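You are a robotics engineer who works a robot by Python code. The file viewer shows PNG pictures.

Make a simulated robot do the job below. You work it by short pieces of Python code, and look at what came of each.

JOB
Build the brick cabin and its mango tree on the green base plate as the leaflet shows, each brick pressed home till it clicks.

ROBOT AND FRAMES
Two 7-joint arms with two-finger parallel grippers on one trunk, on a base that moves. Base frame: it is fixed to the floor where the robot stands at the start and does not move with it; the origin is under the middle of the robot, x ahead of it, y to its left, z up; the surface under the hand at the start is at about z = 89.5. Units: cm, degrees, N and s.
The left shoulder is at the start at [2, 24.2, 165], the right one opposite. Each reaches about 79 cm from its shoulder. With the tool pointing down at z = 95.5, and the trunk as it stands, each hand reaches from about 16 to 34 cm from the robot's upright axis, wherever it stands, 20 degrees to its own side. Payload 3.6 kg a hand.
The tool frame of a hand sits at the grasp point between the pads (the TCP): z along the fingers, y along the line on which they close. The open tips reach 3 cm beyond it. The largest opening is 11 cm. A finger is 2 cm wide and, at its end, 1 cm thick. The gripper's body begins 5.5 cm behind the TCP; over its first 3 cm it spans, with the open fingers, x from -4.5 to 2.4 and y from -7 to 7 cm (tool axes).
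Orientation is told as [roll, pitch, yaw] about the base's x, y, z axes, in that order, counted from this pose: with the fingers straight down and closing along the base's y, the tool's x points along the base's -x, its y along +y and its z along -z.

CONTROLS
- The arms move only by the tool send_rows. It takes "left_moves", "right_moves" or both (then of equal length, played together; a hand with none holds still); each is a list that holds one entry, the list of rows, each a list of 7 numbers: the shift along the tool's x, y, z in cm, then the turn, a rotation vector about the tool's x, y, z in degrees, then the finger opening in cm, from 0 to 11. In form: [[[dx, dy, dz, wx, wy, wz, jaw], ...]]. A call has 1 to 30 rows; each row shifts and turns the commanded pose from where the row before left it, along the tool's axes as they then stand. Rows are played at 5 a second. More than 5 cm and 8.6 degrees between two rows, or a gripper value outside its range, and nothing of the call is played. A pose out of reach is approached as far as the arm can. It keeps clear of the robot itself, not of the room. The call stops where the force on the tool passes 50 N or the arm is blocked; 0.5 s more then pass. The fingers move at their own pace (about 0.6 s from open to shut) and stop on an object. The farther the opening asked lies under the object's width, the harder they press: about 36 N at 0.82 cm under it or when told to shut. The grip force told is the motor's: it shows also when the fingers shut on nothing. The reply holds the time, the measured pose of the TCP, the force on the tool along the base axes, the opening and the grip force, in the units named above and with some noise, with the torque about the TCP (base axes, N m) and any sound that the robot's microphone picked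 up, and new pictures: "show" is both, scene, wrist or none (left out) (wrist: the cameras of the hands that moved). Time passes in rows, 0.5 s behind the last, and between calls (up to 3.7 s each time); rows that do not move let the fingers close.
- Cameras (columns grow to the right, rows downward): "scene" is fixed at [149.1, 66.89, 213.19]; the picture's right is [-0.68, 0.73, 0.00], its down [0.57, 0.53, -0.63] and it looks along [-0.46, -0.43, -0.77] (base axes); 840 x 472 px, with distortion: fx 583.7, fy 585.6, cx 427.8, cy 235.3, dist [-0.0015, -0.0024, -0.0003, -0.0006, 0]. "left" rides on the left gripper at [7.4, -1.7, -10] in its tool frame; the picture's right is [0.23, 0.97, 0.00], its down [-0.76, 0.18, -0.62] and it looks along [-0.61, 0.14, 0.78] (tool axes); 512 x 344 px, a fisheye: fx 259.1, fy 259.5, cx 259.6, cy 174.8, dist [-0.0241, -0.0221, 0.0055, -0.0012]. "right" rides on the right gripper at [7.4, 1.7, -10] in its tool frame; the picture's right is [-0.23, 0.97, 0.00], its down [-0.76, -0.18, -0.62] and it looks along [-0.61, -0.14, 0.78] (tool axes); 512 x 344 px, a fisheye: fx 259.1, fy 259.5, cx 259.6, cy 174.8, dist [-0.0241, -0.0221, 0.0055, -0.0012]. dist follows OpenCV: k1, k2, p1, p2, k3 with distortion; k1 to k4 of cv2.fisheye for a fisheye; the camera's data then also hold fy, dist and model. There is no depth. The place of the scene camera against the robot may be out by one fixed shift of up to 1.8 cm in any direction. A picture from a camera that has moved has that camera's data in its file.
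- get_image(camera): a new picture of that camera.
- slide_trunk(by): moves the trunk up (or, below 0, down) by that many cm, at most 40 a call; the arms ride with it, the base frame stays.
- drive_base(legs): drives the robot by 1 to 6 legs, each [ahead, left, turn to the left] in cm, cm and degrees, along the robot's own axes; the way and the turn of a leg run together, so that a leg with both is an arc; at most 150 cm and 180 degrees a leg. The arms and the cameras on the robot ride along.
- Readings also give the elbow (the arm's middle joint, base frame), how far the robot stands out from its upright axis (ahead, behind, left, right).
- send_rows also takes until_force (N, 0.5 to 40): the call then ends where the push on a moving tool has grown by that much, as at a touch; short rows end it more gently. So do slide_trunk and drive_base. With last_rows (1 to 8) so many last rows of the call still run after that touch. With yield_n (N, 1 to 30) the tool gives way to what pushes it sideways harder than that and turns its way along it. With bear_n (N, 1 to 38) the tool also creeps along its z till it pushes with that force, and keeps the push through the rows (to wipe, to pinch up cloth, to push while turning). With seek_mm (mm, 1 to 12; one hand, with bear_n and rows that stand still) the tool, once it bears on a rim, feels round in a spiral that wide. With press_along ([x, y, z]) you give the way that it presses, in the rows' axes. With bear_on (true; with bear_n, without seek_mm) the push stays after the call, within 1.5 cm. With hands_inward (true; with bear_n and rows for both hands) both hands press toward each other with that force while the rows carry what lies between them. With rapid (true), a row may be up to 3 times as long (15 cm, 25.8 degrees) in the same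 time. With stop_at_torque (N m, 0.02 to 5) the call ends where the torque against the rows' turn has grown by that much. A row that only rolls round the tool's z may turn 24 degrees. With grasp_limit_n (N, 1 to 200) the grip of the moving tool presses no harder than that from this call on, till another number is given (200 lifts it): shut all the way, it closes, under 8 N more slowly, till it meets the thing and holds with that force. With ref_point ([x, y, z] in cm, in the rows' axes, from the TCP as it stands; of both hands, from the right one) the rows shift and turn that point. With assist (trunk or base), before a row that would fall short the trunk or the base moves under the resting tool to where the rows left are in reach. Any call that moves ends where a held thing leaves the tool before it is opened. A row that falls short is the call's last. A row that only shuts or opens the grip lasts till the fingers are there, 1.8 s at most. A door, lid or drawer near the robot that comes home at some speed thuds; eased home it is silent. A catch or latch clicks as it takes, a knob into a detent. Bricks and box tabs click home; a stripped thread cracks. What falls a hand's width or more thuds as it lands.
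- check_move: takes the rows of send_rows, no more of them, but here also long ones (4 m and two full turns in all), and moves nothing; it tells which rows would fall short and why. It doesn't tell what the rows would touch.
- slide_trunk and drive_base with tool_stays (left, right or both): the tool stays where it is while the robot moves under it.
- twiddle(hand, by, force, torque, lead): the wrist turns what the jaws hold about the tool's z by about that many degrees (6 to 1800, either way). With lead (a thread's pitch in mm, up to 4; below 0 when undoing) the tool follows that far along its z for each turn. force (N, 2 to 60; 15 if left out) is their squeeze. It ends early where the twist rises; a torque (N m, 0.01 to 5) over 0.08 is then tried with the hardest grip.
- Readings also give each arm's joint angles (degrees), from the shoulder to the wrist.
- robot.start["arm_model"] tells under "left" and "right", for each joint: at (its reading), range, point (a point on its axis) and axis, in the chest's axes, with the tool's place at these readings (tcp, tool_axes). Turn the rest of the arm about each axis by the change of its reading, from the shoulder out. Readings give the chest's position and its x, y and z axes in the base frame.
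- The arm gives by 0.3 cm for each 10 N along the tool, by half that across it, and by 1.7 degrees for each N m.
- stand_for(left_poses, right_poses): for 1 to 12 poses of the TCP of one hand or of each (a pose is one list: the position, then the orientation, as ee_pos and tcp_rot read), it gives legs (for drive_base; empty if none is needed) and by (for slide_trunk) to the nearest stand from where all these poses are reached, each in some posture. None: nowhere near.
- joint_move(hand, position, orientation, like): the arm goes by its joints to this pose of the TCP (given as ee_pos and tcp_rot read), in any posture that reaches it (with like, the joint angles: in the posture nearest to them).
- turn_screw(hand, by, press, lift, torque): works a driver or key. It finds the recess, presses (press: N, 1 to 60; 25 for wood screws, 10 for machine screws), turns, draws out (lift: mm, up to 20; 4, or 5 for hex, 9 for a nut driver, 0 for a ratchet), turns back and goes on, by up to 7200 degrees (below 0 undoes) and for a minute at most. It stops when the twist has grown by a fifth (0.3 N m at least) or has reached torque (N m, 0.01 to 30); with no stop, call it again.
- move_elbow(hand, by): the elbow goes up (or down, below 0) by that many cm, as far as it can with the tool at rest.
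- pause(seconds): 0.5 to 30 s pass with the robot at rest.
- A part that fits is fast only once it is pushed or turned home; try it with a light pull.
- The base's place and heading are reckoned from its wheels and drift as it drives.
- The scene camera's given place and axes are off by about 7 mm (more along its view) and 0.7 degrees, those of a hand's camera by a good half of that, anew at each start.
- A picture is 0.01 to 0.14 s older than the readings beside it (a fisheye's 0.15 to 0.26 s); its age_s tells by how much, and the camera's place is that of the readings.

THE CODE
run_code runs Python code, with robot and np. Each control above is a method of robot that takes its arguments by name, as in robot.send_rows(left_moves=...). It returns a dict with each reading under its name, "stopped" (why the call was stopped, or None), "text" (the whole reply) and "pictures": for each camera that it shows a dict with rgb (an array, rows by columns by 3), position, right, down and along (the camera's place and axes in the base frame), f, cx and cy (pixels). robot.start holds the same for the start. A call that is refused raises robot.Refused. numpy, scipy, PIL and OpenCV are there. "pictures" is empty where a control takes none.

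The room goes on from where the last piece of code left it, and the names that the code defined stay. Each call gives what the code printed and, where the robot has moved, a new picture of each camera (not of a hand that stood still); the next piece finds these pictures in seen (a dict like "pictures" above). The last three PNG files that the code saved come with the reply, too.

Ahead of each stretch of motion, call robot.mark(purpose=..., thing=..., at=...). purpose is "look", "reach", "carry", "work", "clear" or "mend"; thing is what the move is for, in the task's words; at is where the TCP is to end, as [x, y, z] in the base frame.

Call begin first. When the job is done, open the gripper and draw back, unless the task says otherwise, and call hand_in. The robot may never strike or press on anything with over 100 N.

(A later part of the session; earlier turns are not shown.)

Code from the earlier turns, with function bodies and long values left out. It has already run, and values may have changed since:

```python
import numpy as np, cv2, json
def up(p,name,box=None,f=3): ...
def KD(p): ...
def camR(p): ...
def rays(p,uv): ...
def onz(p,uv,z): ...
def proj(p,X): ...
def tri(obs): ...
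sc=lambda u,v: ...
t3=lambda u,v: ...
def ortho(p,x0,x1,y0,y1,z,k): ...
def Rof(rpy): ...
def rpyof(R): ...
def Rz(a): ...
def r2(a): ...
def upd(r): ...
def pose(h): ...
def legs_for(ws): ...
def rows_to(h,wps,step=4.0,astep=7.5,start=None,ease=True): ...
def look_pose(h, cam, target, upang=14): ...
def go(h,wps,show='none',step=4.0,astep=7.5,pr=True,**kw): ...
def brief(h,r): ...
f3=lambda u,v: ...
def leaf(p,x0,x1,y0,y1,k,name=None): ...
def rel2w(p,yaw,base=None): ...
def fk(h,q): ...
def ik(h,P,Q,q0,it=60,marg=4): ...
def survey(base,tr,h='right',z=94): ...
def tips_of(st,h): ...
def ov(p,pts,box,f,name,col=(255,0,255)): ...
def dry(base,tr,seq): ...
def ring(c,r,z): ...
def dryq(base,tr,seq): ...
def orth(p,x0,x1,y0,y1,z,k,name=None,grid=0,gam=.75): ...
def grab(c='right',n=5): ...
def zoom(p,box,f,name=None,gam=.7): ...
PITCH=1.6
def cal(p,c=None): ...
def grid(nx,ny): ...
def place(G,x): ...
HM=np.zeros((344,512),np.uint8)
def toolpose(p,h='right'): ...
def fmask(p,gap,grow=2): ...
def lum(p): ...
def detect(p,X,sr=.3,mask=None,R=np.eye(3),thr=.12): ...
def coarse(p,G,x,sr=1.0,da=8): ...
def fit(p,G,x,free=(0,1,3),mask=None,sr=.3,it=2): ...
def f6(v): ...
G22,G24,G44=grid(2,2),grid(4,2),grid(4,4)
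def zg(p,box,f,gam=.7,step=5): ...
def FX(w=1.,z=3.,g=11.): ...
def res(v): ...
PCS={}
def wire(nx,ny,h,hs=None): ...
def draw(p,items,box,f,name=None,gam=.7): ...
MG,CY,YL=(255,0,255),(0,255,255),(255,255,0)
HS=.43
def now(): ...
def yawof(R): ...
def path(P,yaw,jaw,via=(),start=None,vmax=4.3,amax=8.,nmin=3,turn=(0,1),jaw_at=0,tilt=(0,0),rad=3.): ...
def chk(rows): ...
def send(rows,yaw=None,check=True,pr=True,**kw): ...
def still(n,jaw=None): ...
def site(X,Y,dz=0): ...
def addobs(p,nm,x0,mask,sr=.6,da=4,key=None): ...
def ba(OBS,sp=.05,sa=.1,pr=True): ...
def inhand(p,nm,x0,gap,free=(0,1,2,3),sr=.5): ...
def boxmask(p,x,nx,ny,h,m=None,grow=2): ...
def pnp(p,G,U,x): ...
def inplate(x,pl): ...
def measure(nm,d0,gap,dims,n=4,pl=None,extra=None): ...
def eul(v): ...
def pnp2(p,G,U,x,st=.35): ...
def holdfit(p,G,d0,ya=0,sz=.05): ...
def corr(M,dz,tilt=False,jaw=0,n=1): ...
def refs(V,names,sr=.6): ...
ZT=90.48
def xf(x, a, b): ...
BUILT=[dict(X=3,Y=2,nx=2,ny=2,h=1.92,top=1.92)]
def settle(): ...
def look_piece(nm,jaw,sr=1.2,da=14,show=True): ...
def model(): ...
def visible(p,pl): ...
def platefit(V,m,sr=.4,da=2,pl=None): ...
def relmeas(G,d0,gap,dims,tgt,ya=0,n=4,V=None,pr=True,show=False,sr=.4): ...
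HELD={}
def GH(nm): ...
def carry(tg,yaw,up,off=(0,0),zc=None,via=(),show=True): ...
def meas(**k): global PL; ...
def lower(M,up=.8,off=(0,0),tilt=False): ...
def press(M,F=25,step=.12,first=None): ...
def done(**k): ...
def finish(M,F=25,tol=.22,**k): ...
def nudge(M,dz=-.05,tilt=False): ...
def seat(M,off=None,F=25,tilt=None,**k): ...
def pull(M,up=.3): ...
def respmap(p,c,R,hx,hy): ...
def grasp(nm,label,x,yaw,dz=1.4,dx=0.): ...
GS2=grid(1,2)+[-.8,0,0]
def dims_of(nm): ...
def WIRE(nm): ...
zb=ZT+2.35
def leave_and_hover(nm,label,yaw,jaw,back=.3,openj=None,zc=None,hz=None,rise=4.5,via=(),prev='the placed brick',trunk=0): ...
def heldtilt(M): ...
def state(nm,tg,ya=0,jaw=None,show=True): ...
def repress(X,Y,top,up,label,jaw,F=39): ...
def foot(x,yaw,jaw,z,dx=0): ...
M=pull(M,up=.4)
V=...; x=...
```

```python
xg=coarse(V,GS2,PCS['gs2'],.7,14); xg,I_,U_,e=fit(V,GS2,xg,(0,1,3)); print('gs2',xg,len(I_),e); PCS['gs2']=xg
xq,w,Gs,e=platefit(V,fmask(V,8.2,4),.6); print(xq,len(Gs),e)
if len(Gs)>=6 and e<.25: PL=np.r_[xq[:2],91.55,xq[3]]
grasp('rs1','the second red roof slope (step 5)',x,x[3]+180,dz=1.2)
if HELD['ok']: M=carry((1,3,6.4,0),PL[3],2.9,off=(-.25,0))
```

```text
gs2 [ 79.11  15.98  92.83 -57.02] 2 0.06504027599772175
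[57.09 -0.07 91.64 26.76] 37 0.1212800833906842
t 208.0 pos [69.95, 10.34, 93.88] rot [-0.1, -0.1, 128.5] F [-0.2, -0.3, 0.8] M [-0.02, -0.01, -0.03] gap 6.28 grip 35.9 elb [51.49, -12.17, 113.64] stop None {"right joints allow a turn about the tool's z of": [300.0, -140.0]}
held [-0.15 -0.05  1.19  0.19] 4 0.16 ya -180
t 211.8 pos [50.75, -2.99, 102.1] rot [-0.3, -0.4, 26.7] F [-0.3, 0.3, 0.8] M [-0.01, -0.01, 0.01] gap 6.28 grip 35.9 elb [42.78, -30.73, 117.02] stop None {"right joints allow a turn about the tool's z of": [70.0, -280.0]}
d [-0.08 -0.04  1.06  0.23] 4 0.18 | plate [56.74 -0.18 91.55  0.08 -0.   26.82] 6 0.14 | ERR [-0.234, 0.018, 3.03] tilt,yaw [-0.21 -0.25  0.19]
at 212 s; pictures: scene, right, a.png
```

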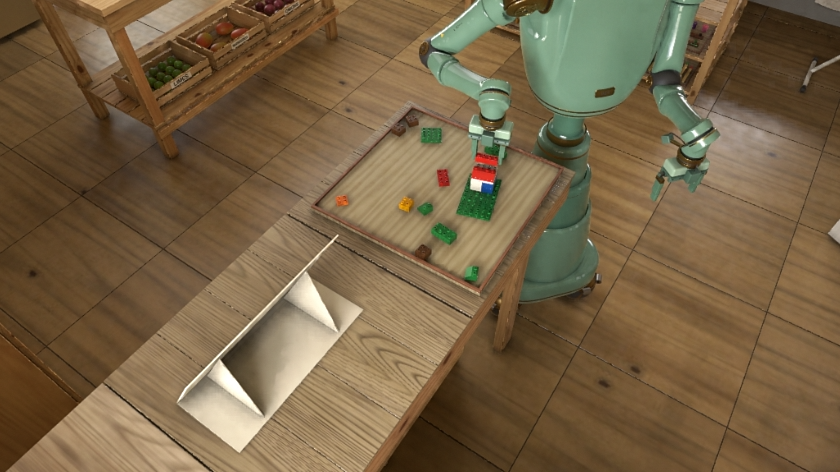

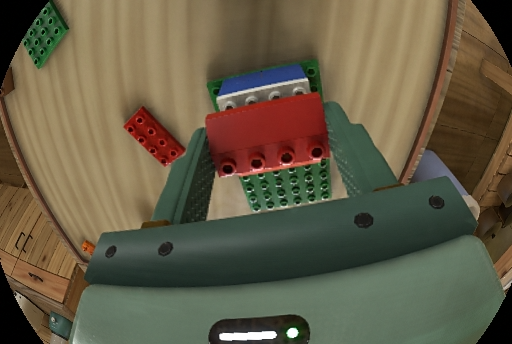

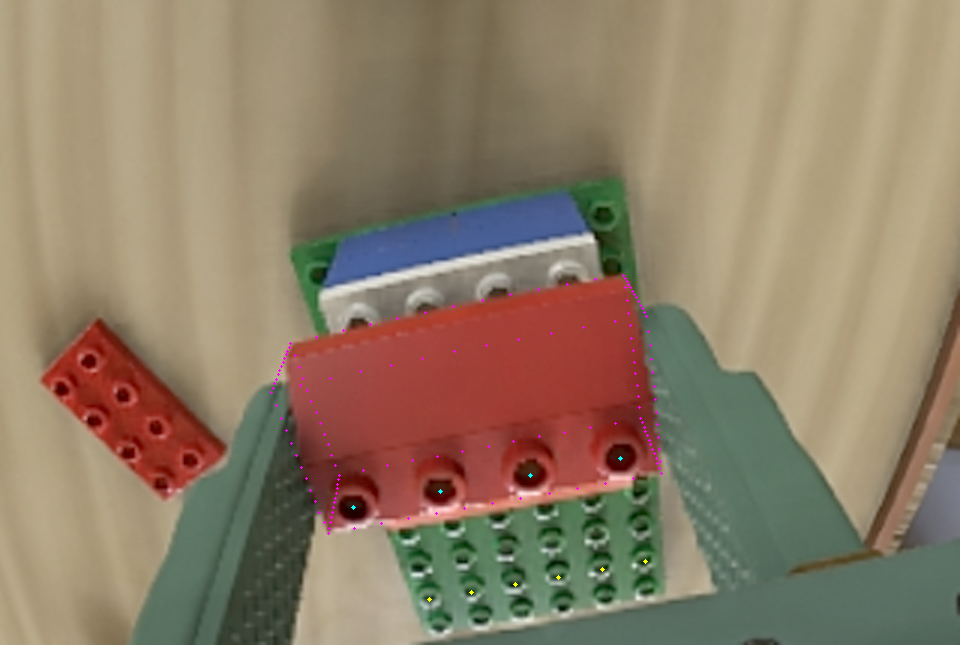

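```python
HELD['d']=np.array([-.12,-.04,1.13])
N=dict(M); N['err']=M['err']-[-.22,0,0]; dz=.8-M['err'][2]
r=send(corr(N,dz*.25)+[[0,0,-dz*.75/4,0,0,0,0]]*4,check=False,until_force=4); settle()
M=meas(show=True)
```

```text
t 213.7 pos [50.84, -3.08, 99.71] rot [-0.2, -0.3, 26.4] F [-0.2, -0.3, 0.2] M [0.0, 0.02, 0.02] gap 6.28 grip 35.8 elb [40.93, -29.93, 115.89] stop None {"right joints allow a turn about the tool's z of": [100.0, -280.0]}
d [-0.06 -0.04  1.05  0.25] 4 0.18 | plate [56.89 -0.02 91.56 -0.07  0.   26.94] 4 0.05 | ERR [-0.372, 0.064, 0.816] tilt,yaw [-0.16 -0.22 -0.27]
at 214 s; pictures: scene, right, a.png
```

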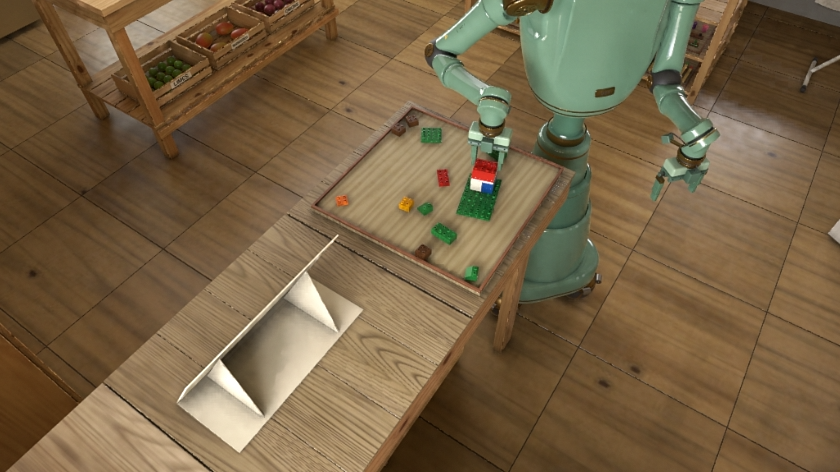

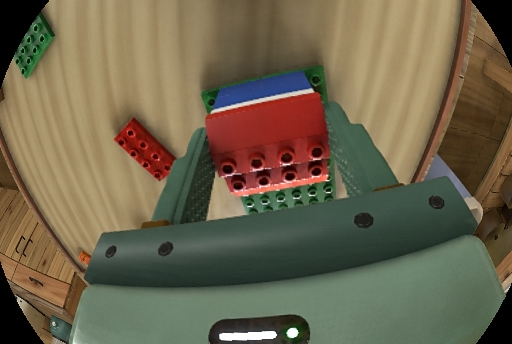

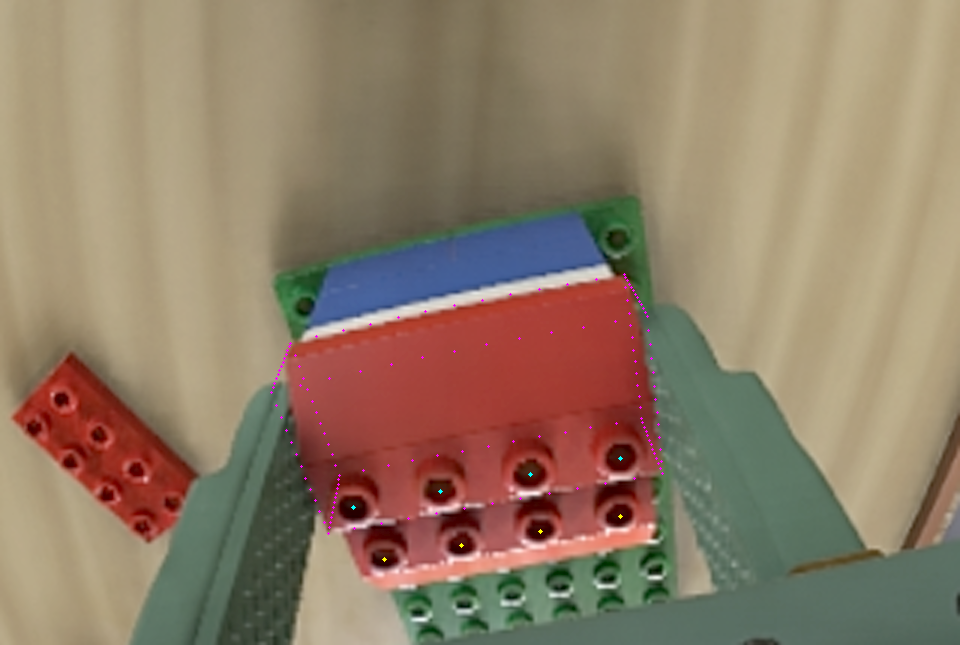

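```python
def model():
    H=np.zeros((10,6)); S=np.ones((10,6),bool); boxes=[]
    for b in BUILT:
        x0,x1,y0,y1=[int(round(v)) for v in(b['X']-b['nx']/2,b['X']+b['nx']/2,b['Y']-b['ny']/2,b['Y']+b['ny']/2)]
        H[x0:x1,y0:y1]=b['top']; S[x0:x1,y0:y1]=True
        bx=lambda a0,a1,t:(np.array([(a0-5)*PITCH,(y0-3)*PITCH,b['top']-HS-b['h']]),np.array([(a1-5)*PITCH,(y1-3)*PITCH,t]))
        if 'bare' in b:
            S[b['bare'],y0:y1]=False; k=x0 if b['bare']!=x0 else x0+1
            boxes+=[bx(k,k+1,b['top']-HS),bx(x0,x1,b['top']-HS-1.3)]
        else: boxes.append(bx(x0,x1,b['top']-HS))
    G=[[(i-4.5)*PITCH,(j-2.5)*PITCH,H[i,j]] for i in range(10) for j in range(6) if S[i,j]]
    return np.array(G),boxes
def visible(p,pl):
    G,boxes=model(); c=Rz(pl[3]).T@(cal(p)['position']-pl[:3]); ok=np.ones(len(G),bool); D=c-G
    for lo,hi in boxes:
        lo=lo-[.42,.42,0]; hi=hi+[.42,.42,.05]
        t0=(lo-G)/D; t1=(hi-G)/D; a=np.minimum(t0,t1).max(1); b=np.maximum(t0,t1).min(1)
        ok&=~((a<b)&(b>0)&(G[:,2]<hi[2]))
    ok&=D[:,2]/np.linalg.norm(D,axis=1)>.55
    return G[ok]
HM[:]=0; cv2.fillPoly(HM,[np.array([[0,270],[92,234],[250,213],[432,184],[470,176],[512,200],[512,344],[0,344]])],1)
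_fm=fmask
def fmask(p,gap,grow=2):
    keep=HM.copy(); HM[:]=0; m=_fm(p,gap,grow); HM[:]=keep; return m|HM
M=meas(show=True,V=M['V'])
M=nudge(M,dz=-.06)
```

```text
d [-0.06 -0.04  1.05  0.25] 4 0.18 | plate [56.82 -0.05 91.54 -0.04  0.57 26.94] 10 0.08 | ERR [-0.34, 0.061, 0.771] tilt,yaw [-0.19 -0.78 -0.27]
d [-0.06 -0.04  1.04  0.2 ] 4 0.17 | plate [56.76 -0.27 91.73 -0.12 -0.   26.65] 6 0.12 | ERR [0.14, 0.003, 0.725] tilt,yaw [-0.03 -0.28  0.33]
at 215 s; pictures: scene, right, a.png
```

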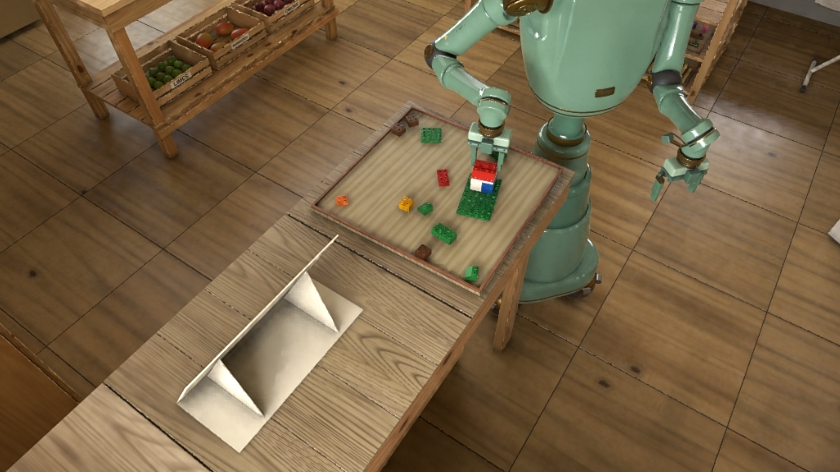

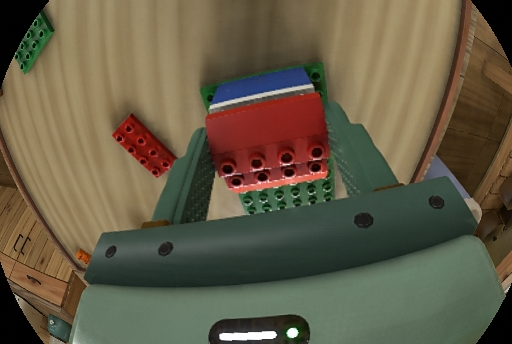

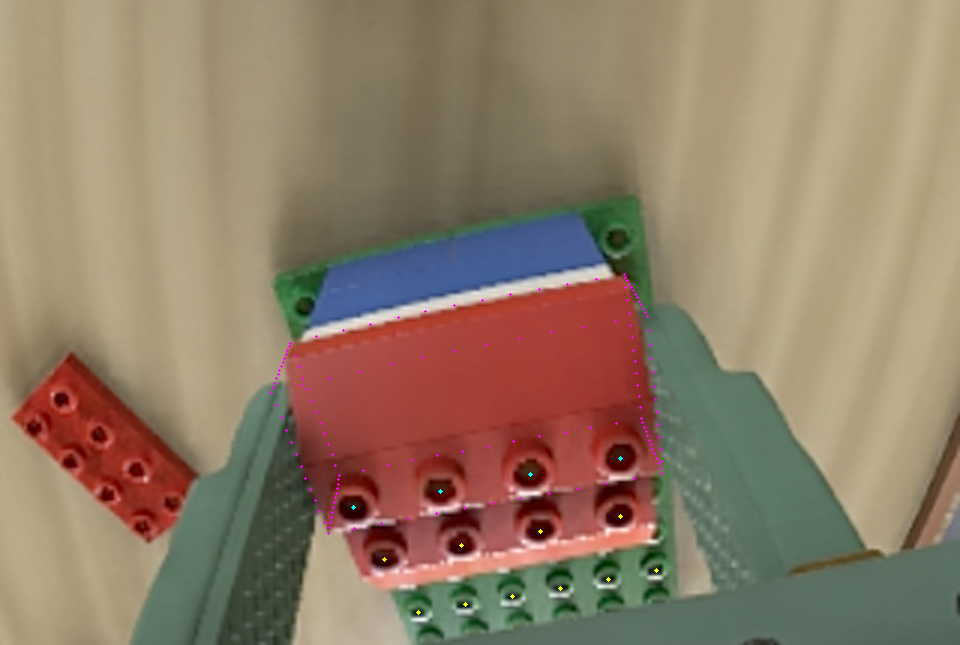

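```python
_bm=boxmask
def boxmask(p,x,nx,ny,h,m=None,grow=0):
    m=np.zeros((344,512),np.uint8) if m is None else m.copy()
    w=wire(nx,ny,h).reshape(-1,3); w=np.vstack([w*[.93,.93,1],w*[.7,.7,0]]); k=np.zeros_like(m)
    cv2.fillConvexPoly(k,cv2.convexHull(np.round(proj(cal(p),place(w,x))).astype(np.int32)),1)
    return m|k
PL=np.array([56.82,-.1,91.6,26.8])
M=meas(); 
V=M['V']; xq,w,Gs,e=platefit(V,boxmask(V,M['xh'],2,4,1.92,fmask(V,6.4,4)))
Wd=wire(4,4,.64)+[(2-5)*PITCH,0,4.48]
draw(V,[(place(WIRE('rs1'),M['xh']),YL),(Gs@eul(w[3:]).T+w[:3],CY),(Wd@eul(w[3:]).T+w[:3],MG)],(185,55,355,220),6,'a.png');
```

```text
d [-0.06 -0.04  1.04  0.2 ] 4 0.17 | plate [56.86 -0.24 91.65 -0.03  0.39 26.77] 10 0.15 | ERR [-0.002, 0.04, 0.769] tilt,yaw [-0.12 -0.67  0.21]
at 215 s; pictures: a.png
```

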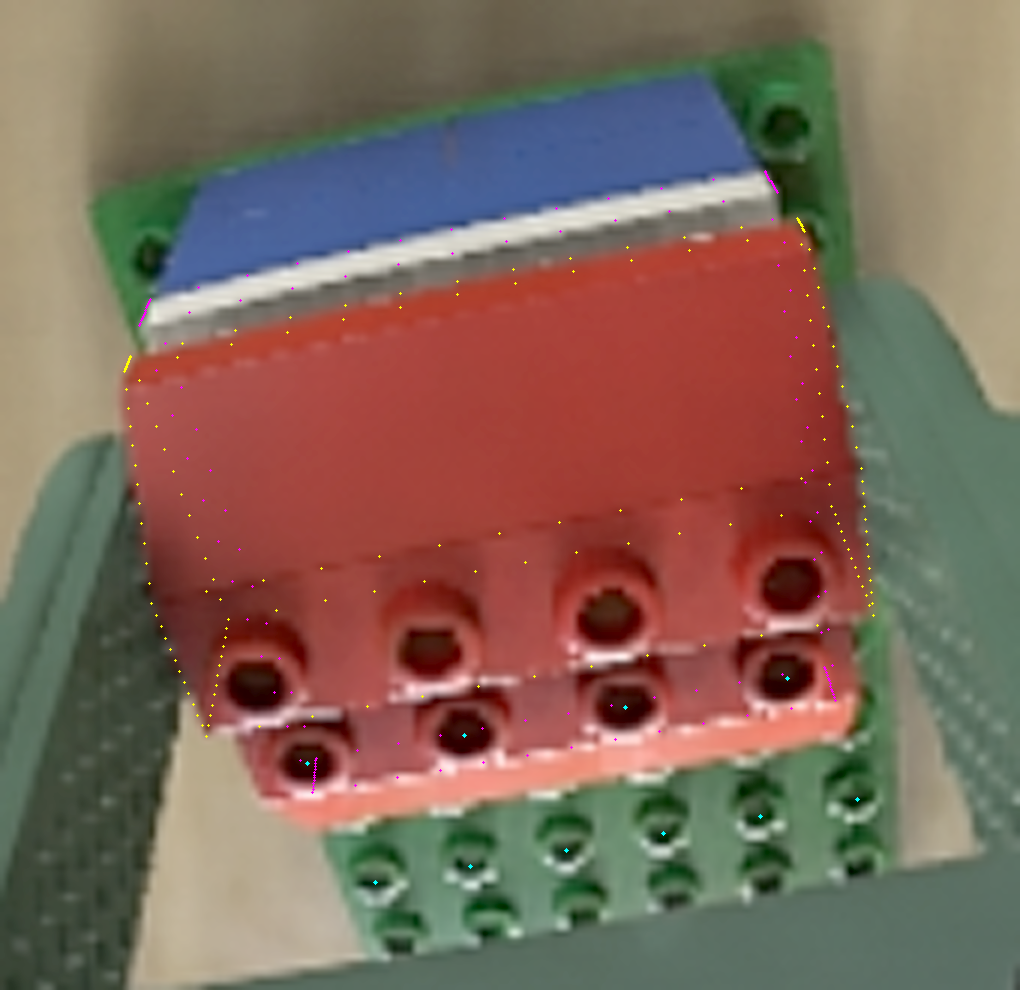

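```python
def finish(M,F=25,tol=.22,up=.35,**k):
    if not(np.hypot(*M['err'][:2])<tol and M['e']<.3 and M['n']>=4): print('NOT PRESSED'); return M
    M=press(M,F)
    if abs(M['err'][2])<.1:
        HELD['d']=M['d']; h=M['heard']; M=pull(M,up); M['heard']=h
        if M['holds']: done(**k)
    else: print('NOT HOME')
    return M
M=finish(M,F=40,bare=0)
```

```text
press: heard click | stop stopped in row 19 (right hand): th F [0.2, 0.3, 0.3] pos [51.11, -2.88, 98.86] gap 6.28
d [-0.09 -0.04  1.02 -0.09] 4 0.12 | plate [56.86 -0.14 91.53 -0.02  0.49 26.26] 10 0.13 | ERR [0.05, -0.003, -0.052] tilt,yaw [-0.14 -0.77  0.13]
pull: F [-0.31, 0.06, -1.19] None None [51.06, -2.96, 99.19]
d [-0.07 -0.04  0.99 -0.09] 4 0.09 | plate [56.77 -0.19 91.82 -0.09  0.72 26.18] 10 0.13 | ERR [0.05, -0.008, -0.049] tilt,yaw [-0.13 -0.8   0.16]
holds True rose 0.3
{'X': 1, 'Y': 3, 'nx': 2, 'ny': 4, 'h': 1.92, 'top': 6.4, 'bare': 0}
at 221 s; pictures: scene, right
```

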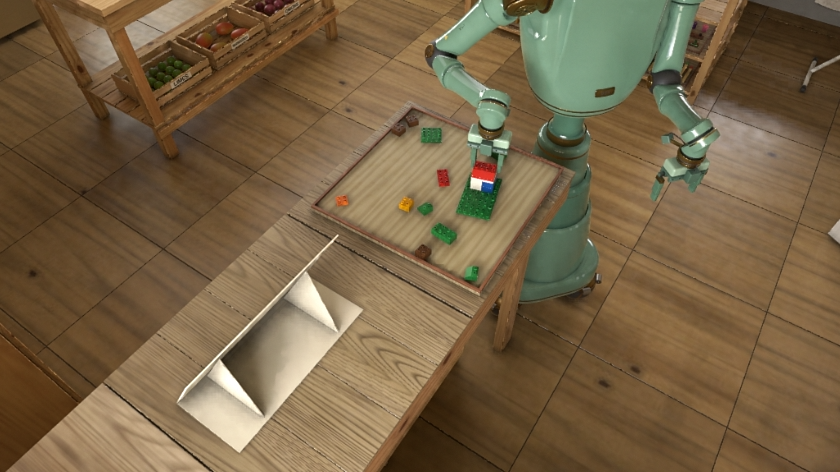

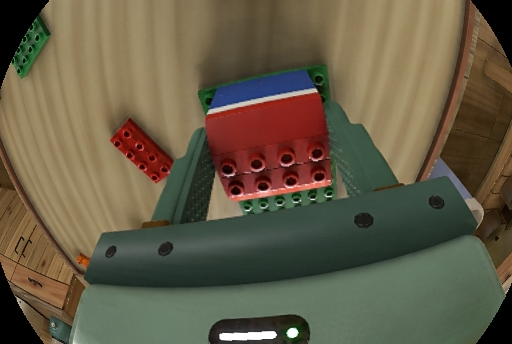

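```python
V,x,n,e=leave_and_hover('rp','the red 2x4 ridge plate (step 6)',49,5.2,back=.3,prev='the second red roof slope',rise=4.4,hz=96.3)
```

```text
t 223.1 pos [58.51, -12.86, 96.23] rot [0.1, -0.1, 48.9] F [0.5, -0.1, 0.1] M [0.0, 0.02, 0.01] gap 5.17 grip 0.0 elb [37.12, -32.01, 116.39] stop None {"right joints allow a turn about the tool's z of": [160.0, -220.0]}
rp [ 58.62 -12.59  91.47  49.68] 8 0.12 moved [ 0.17  0.13 -0.08  0.78] in tool [-0.12  0.08  4.68]
at 224 s; pictures: scene, right, a.png
```

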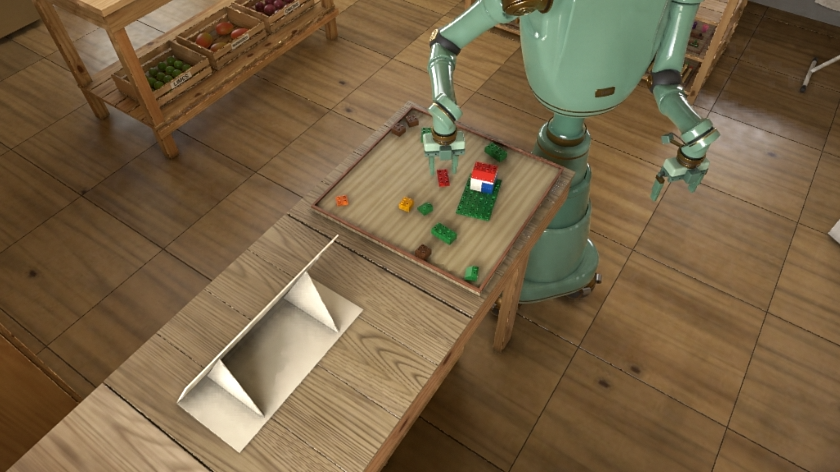

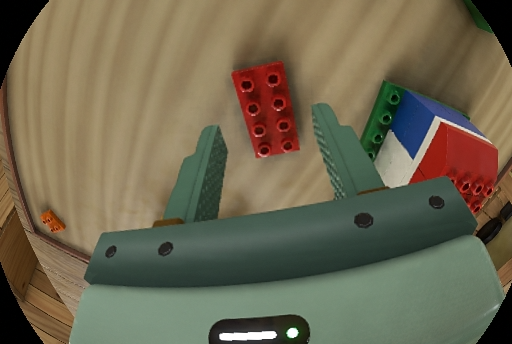

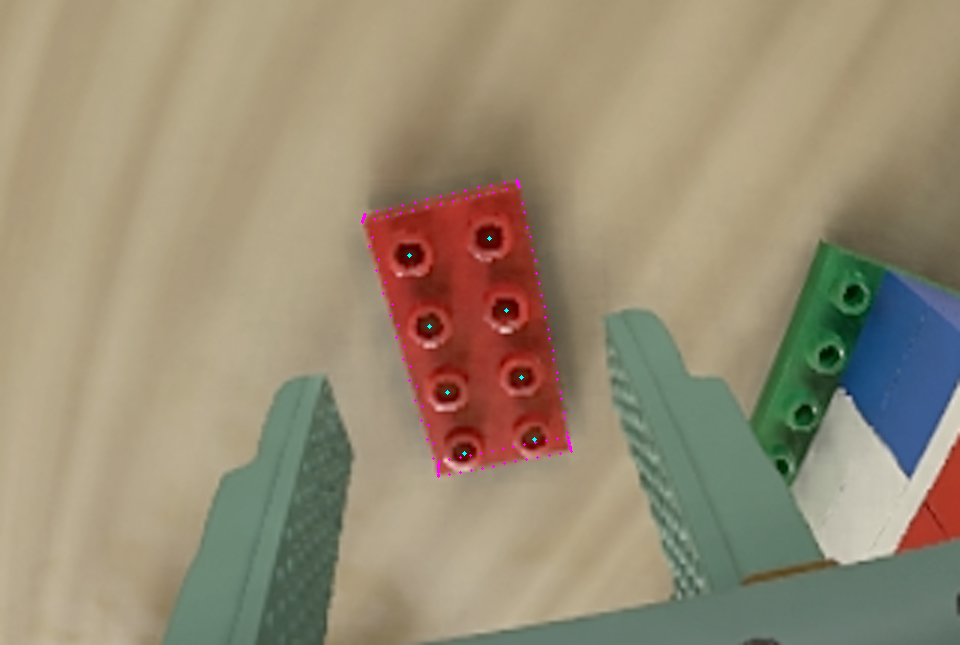

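```python
grasp('rp','the red 2x4 ridge plate (step 6)',x,x[3],dz=2.3)
if HELD['ok']: M=carry((2,3,7.04,90),PL[3]+90,1.15)
```

```text
t 225.1 pos [58.39, -12.48, 93.77] rot [0.1, 0.0, 49.5] F [0.1, -0.2, 1.6] M [0.01, -0.04, 0.04] gap 3.06 grip 36.2 elb [35.81, -31.11, 115.61] stop None {"right joints allow a turn about the tool's z of": [140.0, -220.0]}
held [-0.   -0.01  2.23 -0.25] 8 0.12 ya 0
t 228.2 pos [52.48, -2.28, 101.89] rot [0.0, -0.3, 116.2] F [0.1, 0.4, -0.8] M [0.03, 0.0, -0.01] gap 3.06 grip 36.0 elb [45.77, -30.44, 118.61] stop None {"right joints allow a turn about the tool's z of": [160.0, -180.0]}
d [-0.03 -0.03  2.28 -0.19] 8 0.25 | plate [57.02  0.03 91.5   0.07 -0.24 26.24] 32 0.12 | ERR [0.093, -0.105, 1.055] tilt,yaw [ 0.12 -0.18 -0.24]
at 229 s; pictures: scene, right, a.png
```

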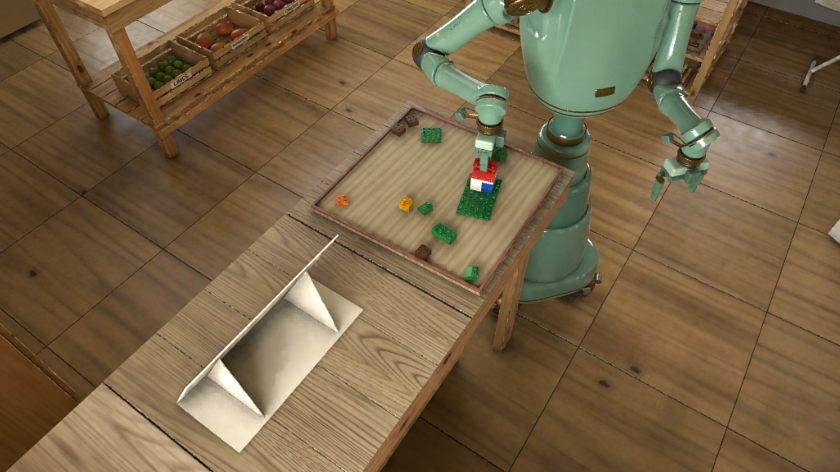

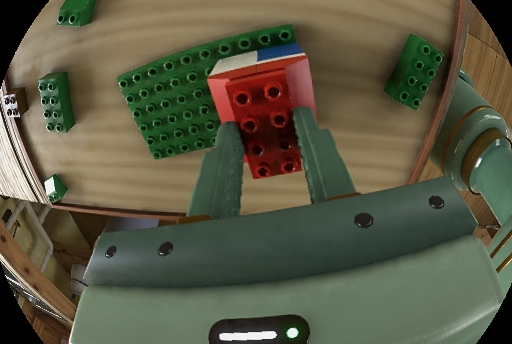

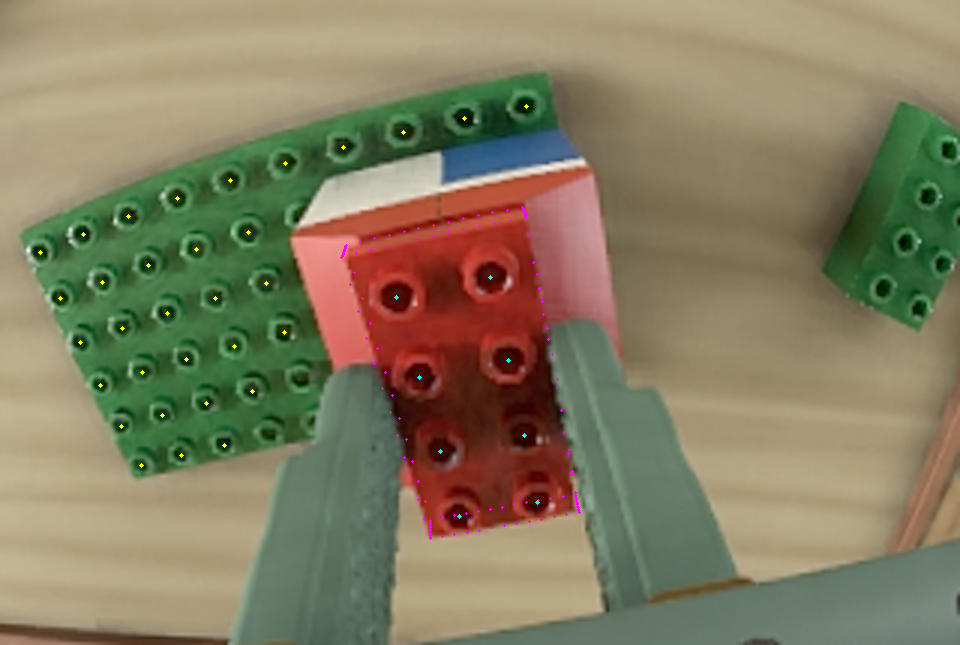

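```python
HELD['d']=M['d']
M=seat(M,F=40); heldtilt(M)
```

```text
d [-0.04 -0.03  2.29 -0.2 ] 8 0.25 | plate [56.9   0.02 91.52  0.19 -0.11 26.21] 32 0.12 | ERR [-0.02, -0.029, 0.763] tilt,yaw [-0.05 -0.01 -0.24]
press: heard click | stop stopped in row 20 (right hand): th F [1.5, 0.1, 3.2] pos [52.44, -2.14, 100.8] gap 3.06
d [-0.05 -0.04  2.23 -0.2 ] 8 0.18 | plate [57.06 -0.02 91.55  0.14 -0.23 26.2 ] 32 0.12 | ERR [0.033, 0.048, -0.002] tilt,yaw [-0.28  0.04  0.09]
pull: F [-0.44, -0.15, -1.19] None None [52.53, -2.22, 100.8]
d [-0.04 -0.04  2.21 -0.2 ] 8 0.18 | plate [57.04 -0.11 91.76 -0.06  0.16 26.14] 32 0.13 | ERR [0.039, 0.027, 0.053] tilt,yaw [-0.16  0.03  0.11]
holds True rose 0.28
{'X': 2, 'Y': 3, 'nx': 2, 'ny': 4, 'h': 0.64, 'top': 7.04}
held piece: tilt [ 0.09 -0.72] tool [ -0.01   0.08 116.45] rms 0.16
at 235 s; pictures: scene, right
```

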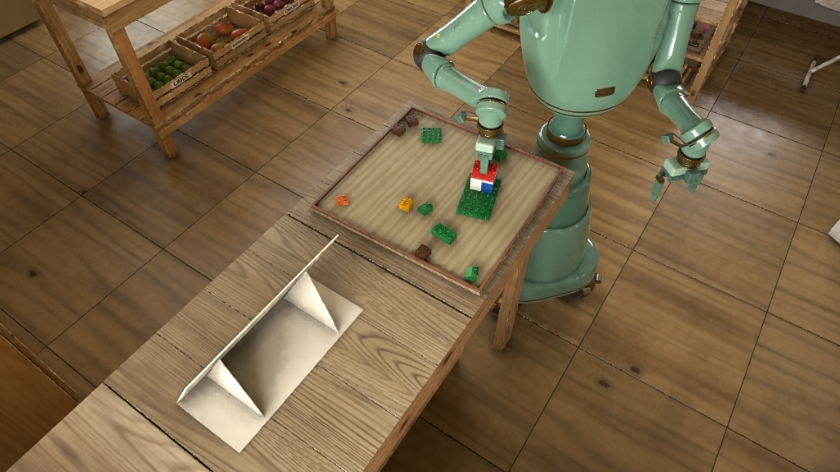

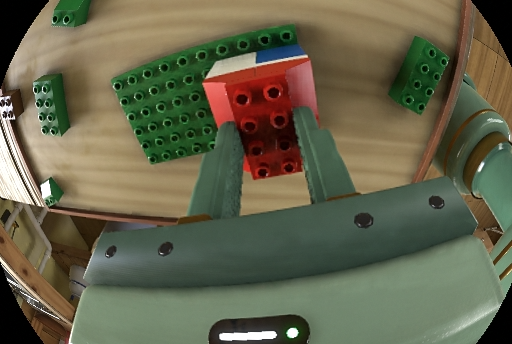

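```python
V,x,n,e=leave_and_hover('brC','the first brown trunk brick (step 7)',4.8,5.2,back=.28,prev='the red ridge plate',rise=3.4)
```

```text
t 239.8 pos [82.5, 2.73, 97.2] rot [0.6, 0.0, 5.0] F [-0.1, -0.1, -0.7] M [0.01, 0.02, 0.02] gap 5.16 grip 0.0 elb [58.42, -12.91, 120.14] stop None {"right joints allow a turn about the tool's z of": [110.0, -230.0]}
brC [82.66  2.32 92.83  4.83] 4 0.07 moved [-0.13 -0.15  0.   -0.  ] in tool [-0.16 -0.35  4.41]
at 240 s; pictures: scene, right, a.png
```

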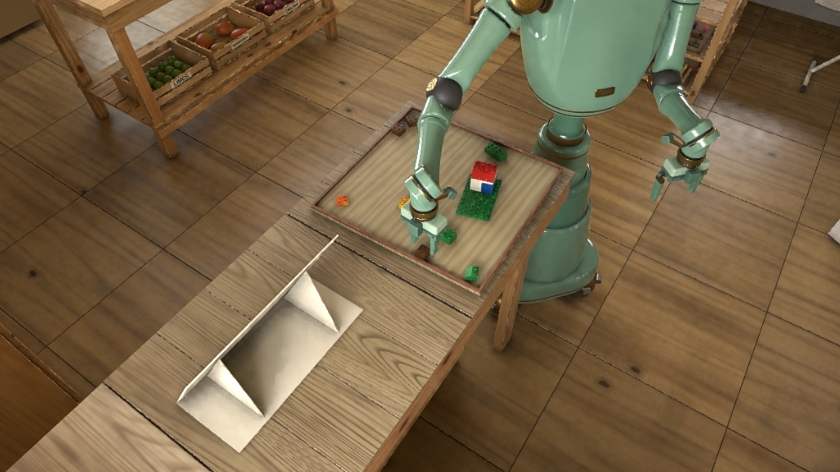

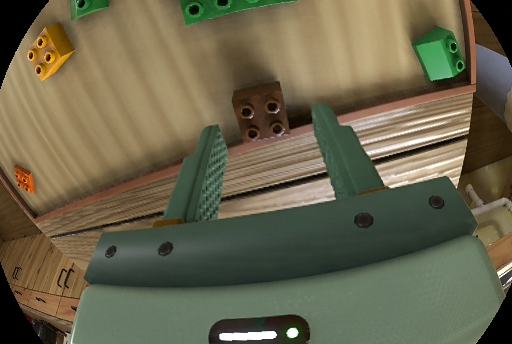

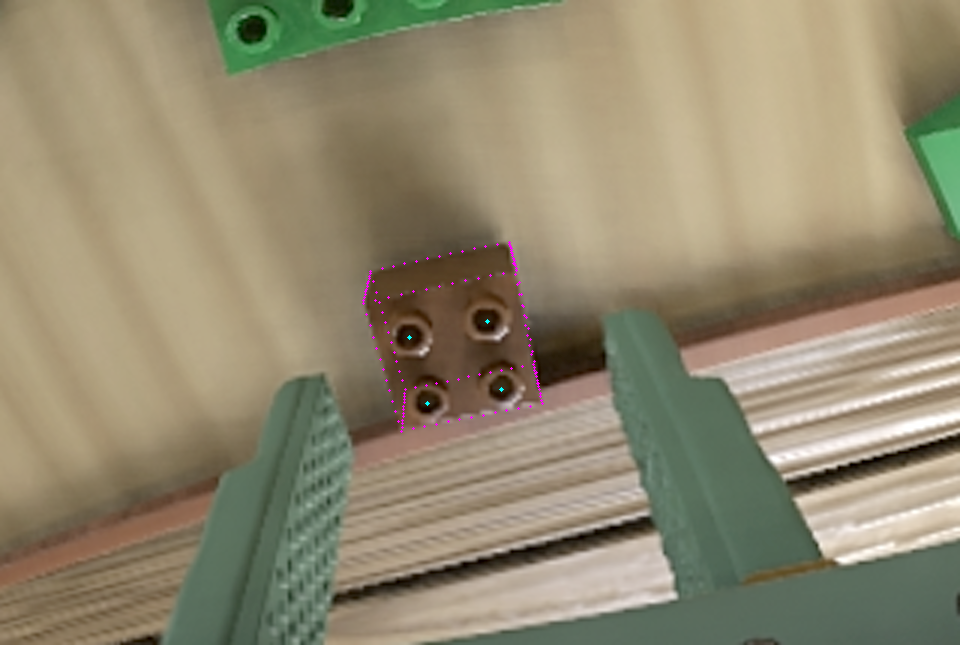

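```python
grasp('brC','the first brown trunk brick (step 7)',x,x[3],dz=1.6)
if HELD['ok']:
    M=carry((8,3,1.92,0),PL[3],1.1)
    if M['e']<.25 and M['n']>=8 and np.hypot(*M['err'][:2])<.7: M=seat(M,F=28)
```

```text
t 242.4 pos [82.61, 2.25, 94.25] rot [-0.3, 0.1, 4.8] F [0.3, 0.1, -0.7] M [0.02, 0.0, 0.01] gap 3.05 grip 36.0 elb [58.27, -11.83, 119.86] stop None {"right joints allow a turn about the tool's z of": [120.0, -230.0]}
held [-0.06 -0.03  1.41  0.14] 4 0.17 ya 0
t 244.4 pos [61.31, 2.01, 96.0] rot [0.1, 0.1, 26.0] F [-0.6, -0.6, 0.1] M [-0.01, 0.01, 0.01] gap 3.05 grip 35.9 elb [49.78, -24.48, 116.78] stop None {"right joints allow a turn about the tool's z of": [120.0, -260.0]}
d [-0.04 -0.03  1.37  0.24] 4 0.19 | plate [57.   -0.17 91.63  0.05  0.22 26.14] 14 0.15 | ERR [0.017, 0.073, 1.252] tilt,yaw [ 0.02 -0.25  0.12]
press: heard click | stop stopped in row 16 (right hand): th F [0.7, -0.9, 3.5] pos [61.32, 2.21, 94.81] gap 3.05
d [-0.04 -0.03  1.36  0.24] 4 0.18 | plate [57.02 -0.14 91.5  -0.01  0.58 26.18] 14 0.19 | ERR [-0.015, 0.004, 0.06] tilt,yaw [-0.04 -0.55  0.16]
pull: F [0.35, -0.14, -1.58] None None [61.19, 1.98, 95.0]
d [-0.02 -0.03  1.34  0.2 ] 4 0.17 | plate [57.14 -0.28 91.73  0.12  0.33 26.  ] 13 0.14 | ERR [-0.03, 0.005, 0.092] tilt,yaw [-0.06 -0.42  0.23]
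holds True rose 0.25
{'X': 8, 'Y': 3, 'nx': 2, 'ny': 2, 'h': 1.92, 'top': 1.92}
at 250 s; pictures: scene, right, a.png
```

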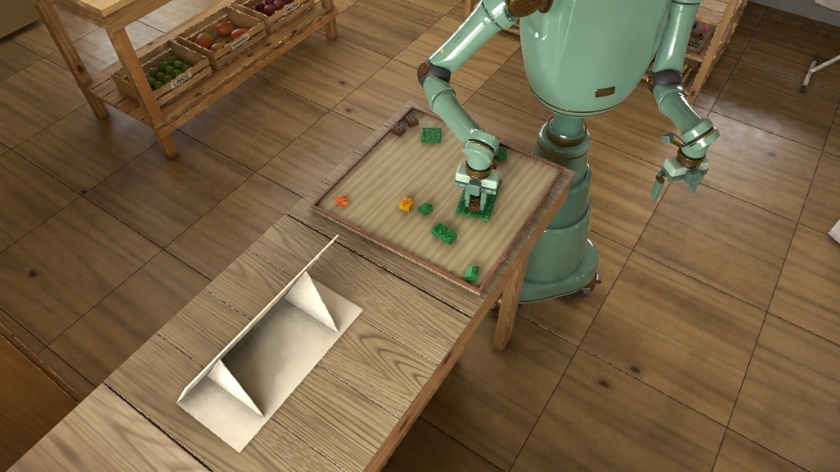

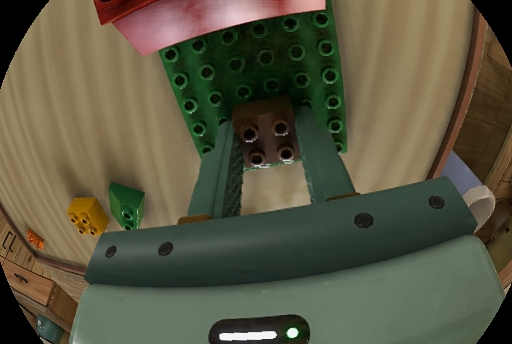

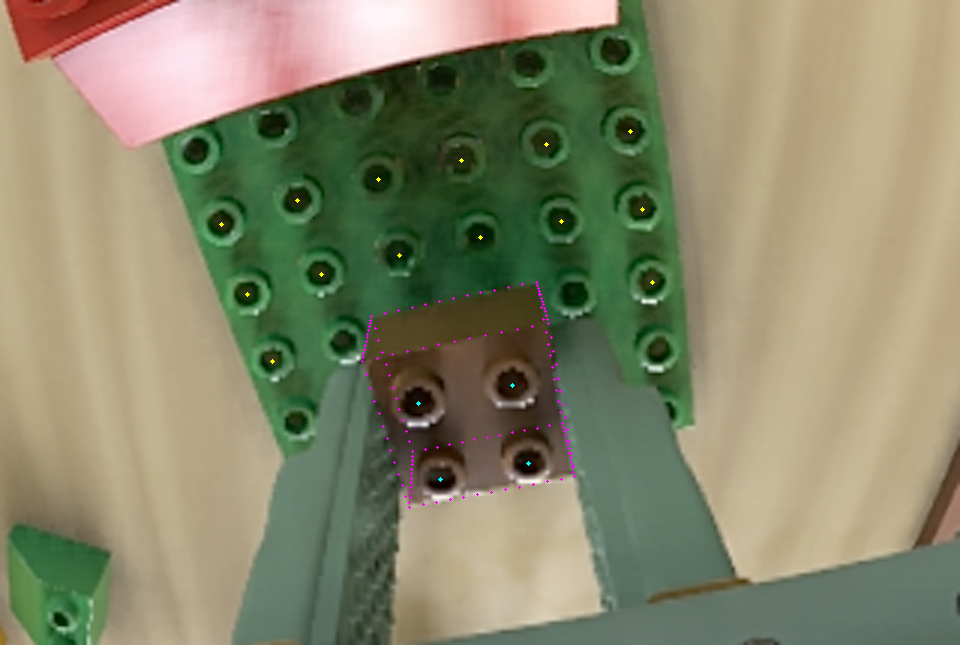

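```python
PCS['brB']=np.array([53.1,-36.45,zb,5]); PCS['brA']=np.array([47.05,-36.35,zb,-24.5])
V,x,n,e=leave_and_hover('brB','the second brown trunk brick (step 7)',95,4.5,back=.28,prev='the first brown brick',rise=5)
```

```text
t 253.3 pos [53.03, -36.45, 97.32] rot [0.2, -0.1, 95.0] F [-0.4, -0.7, 0.1] M [0.02, 0.0, -0.04] gap 4.54 grip 0.1 elb [24.3, -32.79, 119.26] stop None {"right joints allow a turn about the tool's z of": [360.0, -110.0]}
brB [ 53.21 -36.35  92.75   5.  ] 4 0.12 moved [ 0.11  0.1  -0.08 -0.  ] in tool [-0.07 -0.11  4.59]
at 254 s; pictures: scene, right, a.png
```

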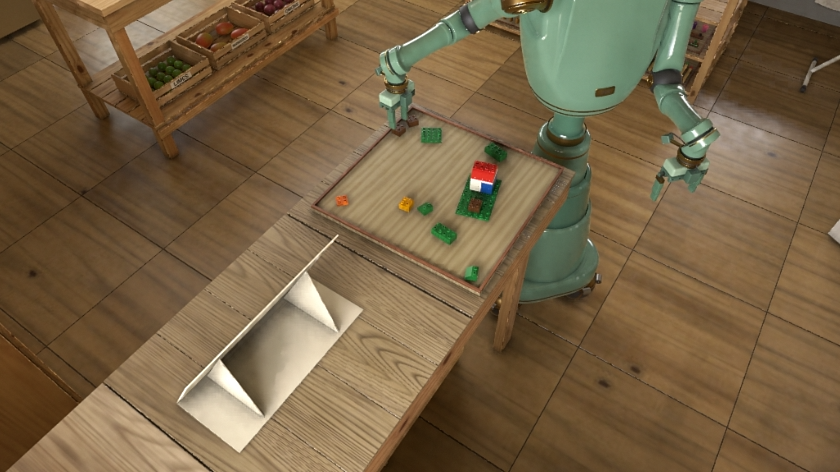

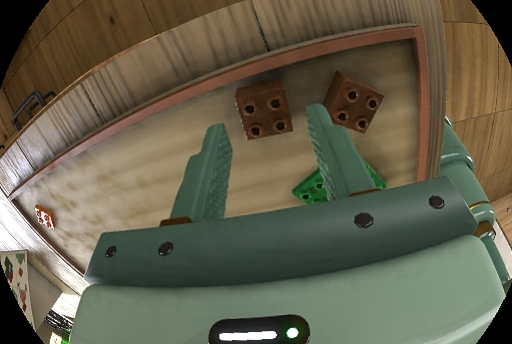

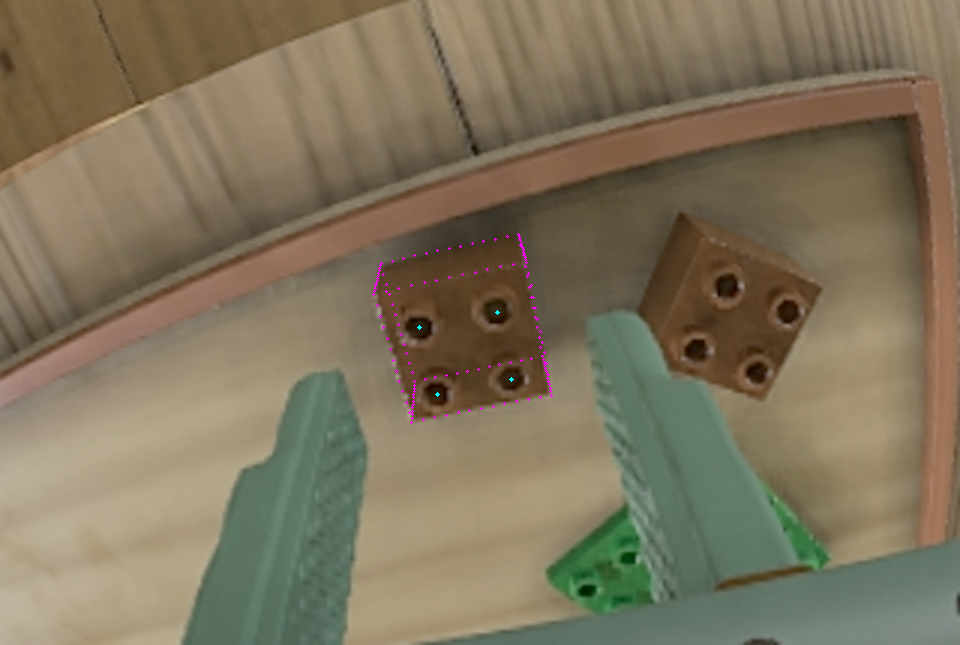

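```python
xa=coarse(V,G22,PCS['brA']+[0,0,x[2]-zb,0],.7,8); xa,I_,U_,e=fit(V,G22,xa,(0,1,3)); print('brA',xa,e)
q=cal(V); t3=lambda u,v:(110+u/3-1/3,v/3-1/3)
for z in(91.5,91.8,92.1): print(z,onz(q,[t3(380,243),t3(600,172),t3(800,128),t3(905,116)],z)[:,:2].round(2).tolist())
print('near rim foot',onz(q,[t3(915,200),t3(920,450)],ZT))
draw(V,[(foot(x,x[3]+90,4.5,91.8),CY),(foot(xa,xa[3]+90,4.3,91.8),YL),(foot(xa,xa[3],4.3,91.8),MG)],(200,20,430,170),6,'a.png');
PCS['brA']=np.r_[xa[:2],zb,xa[3]]
```

```text
brA [ 47.24 -36.29  92.75 -24.53] 0.04456807102893655
91.5 [[54.7, -38.61], [49.98, -39.63], [45.46, -40.53], [42.69, -41.0]]
91.8 [[54.66, -38.7], [50.03, -39.7], [45.6, -40.59], [42.88, -41.05]]
92.1 [[54.62, -38.79], [50.08, -39.77], [45.74, -40.64], [43.07, -41.09]]
near rim foot [[ 41.63 -38.65  90.48]
 [ 40.15 -30.97  90.48]]
at 254 s; pictures: a.png
```

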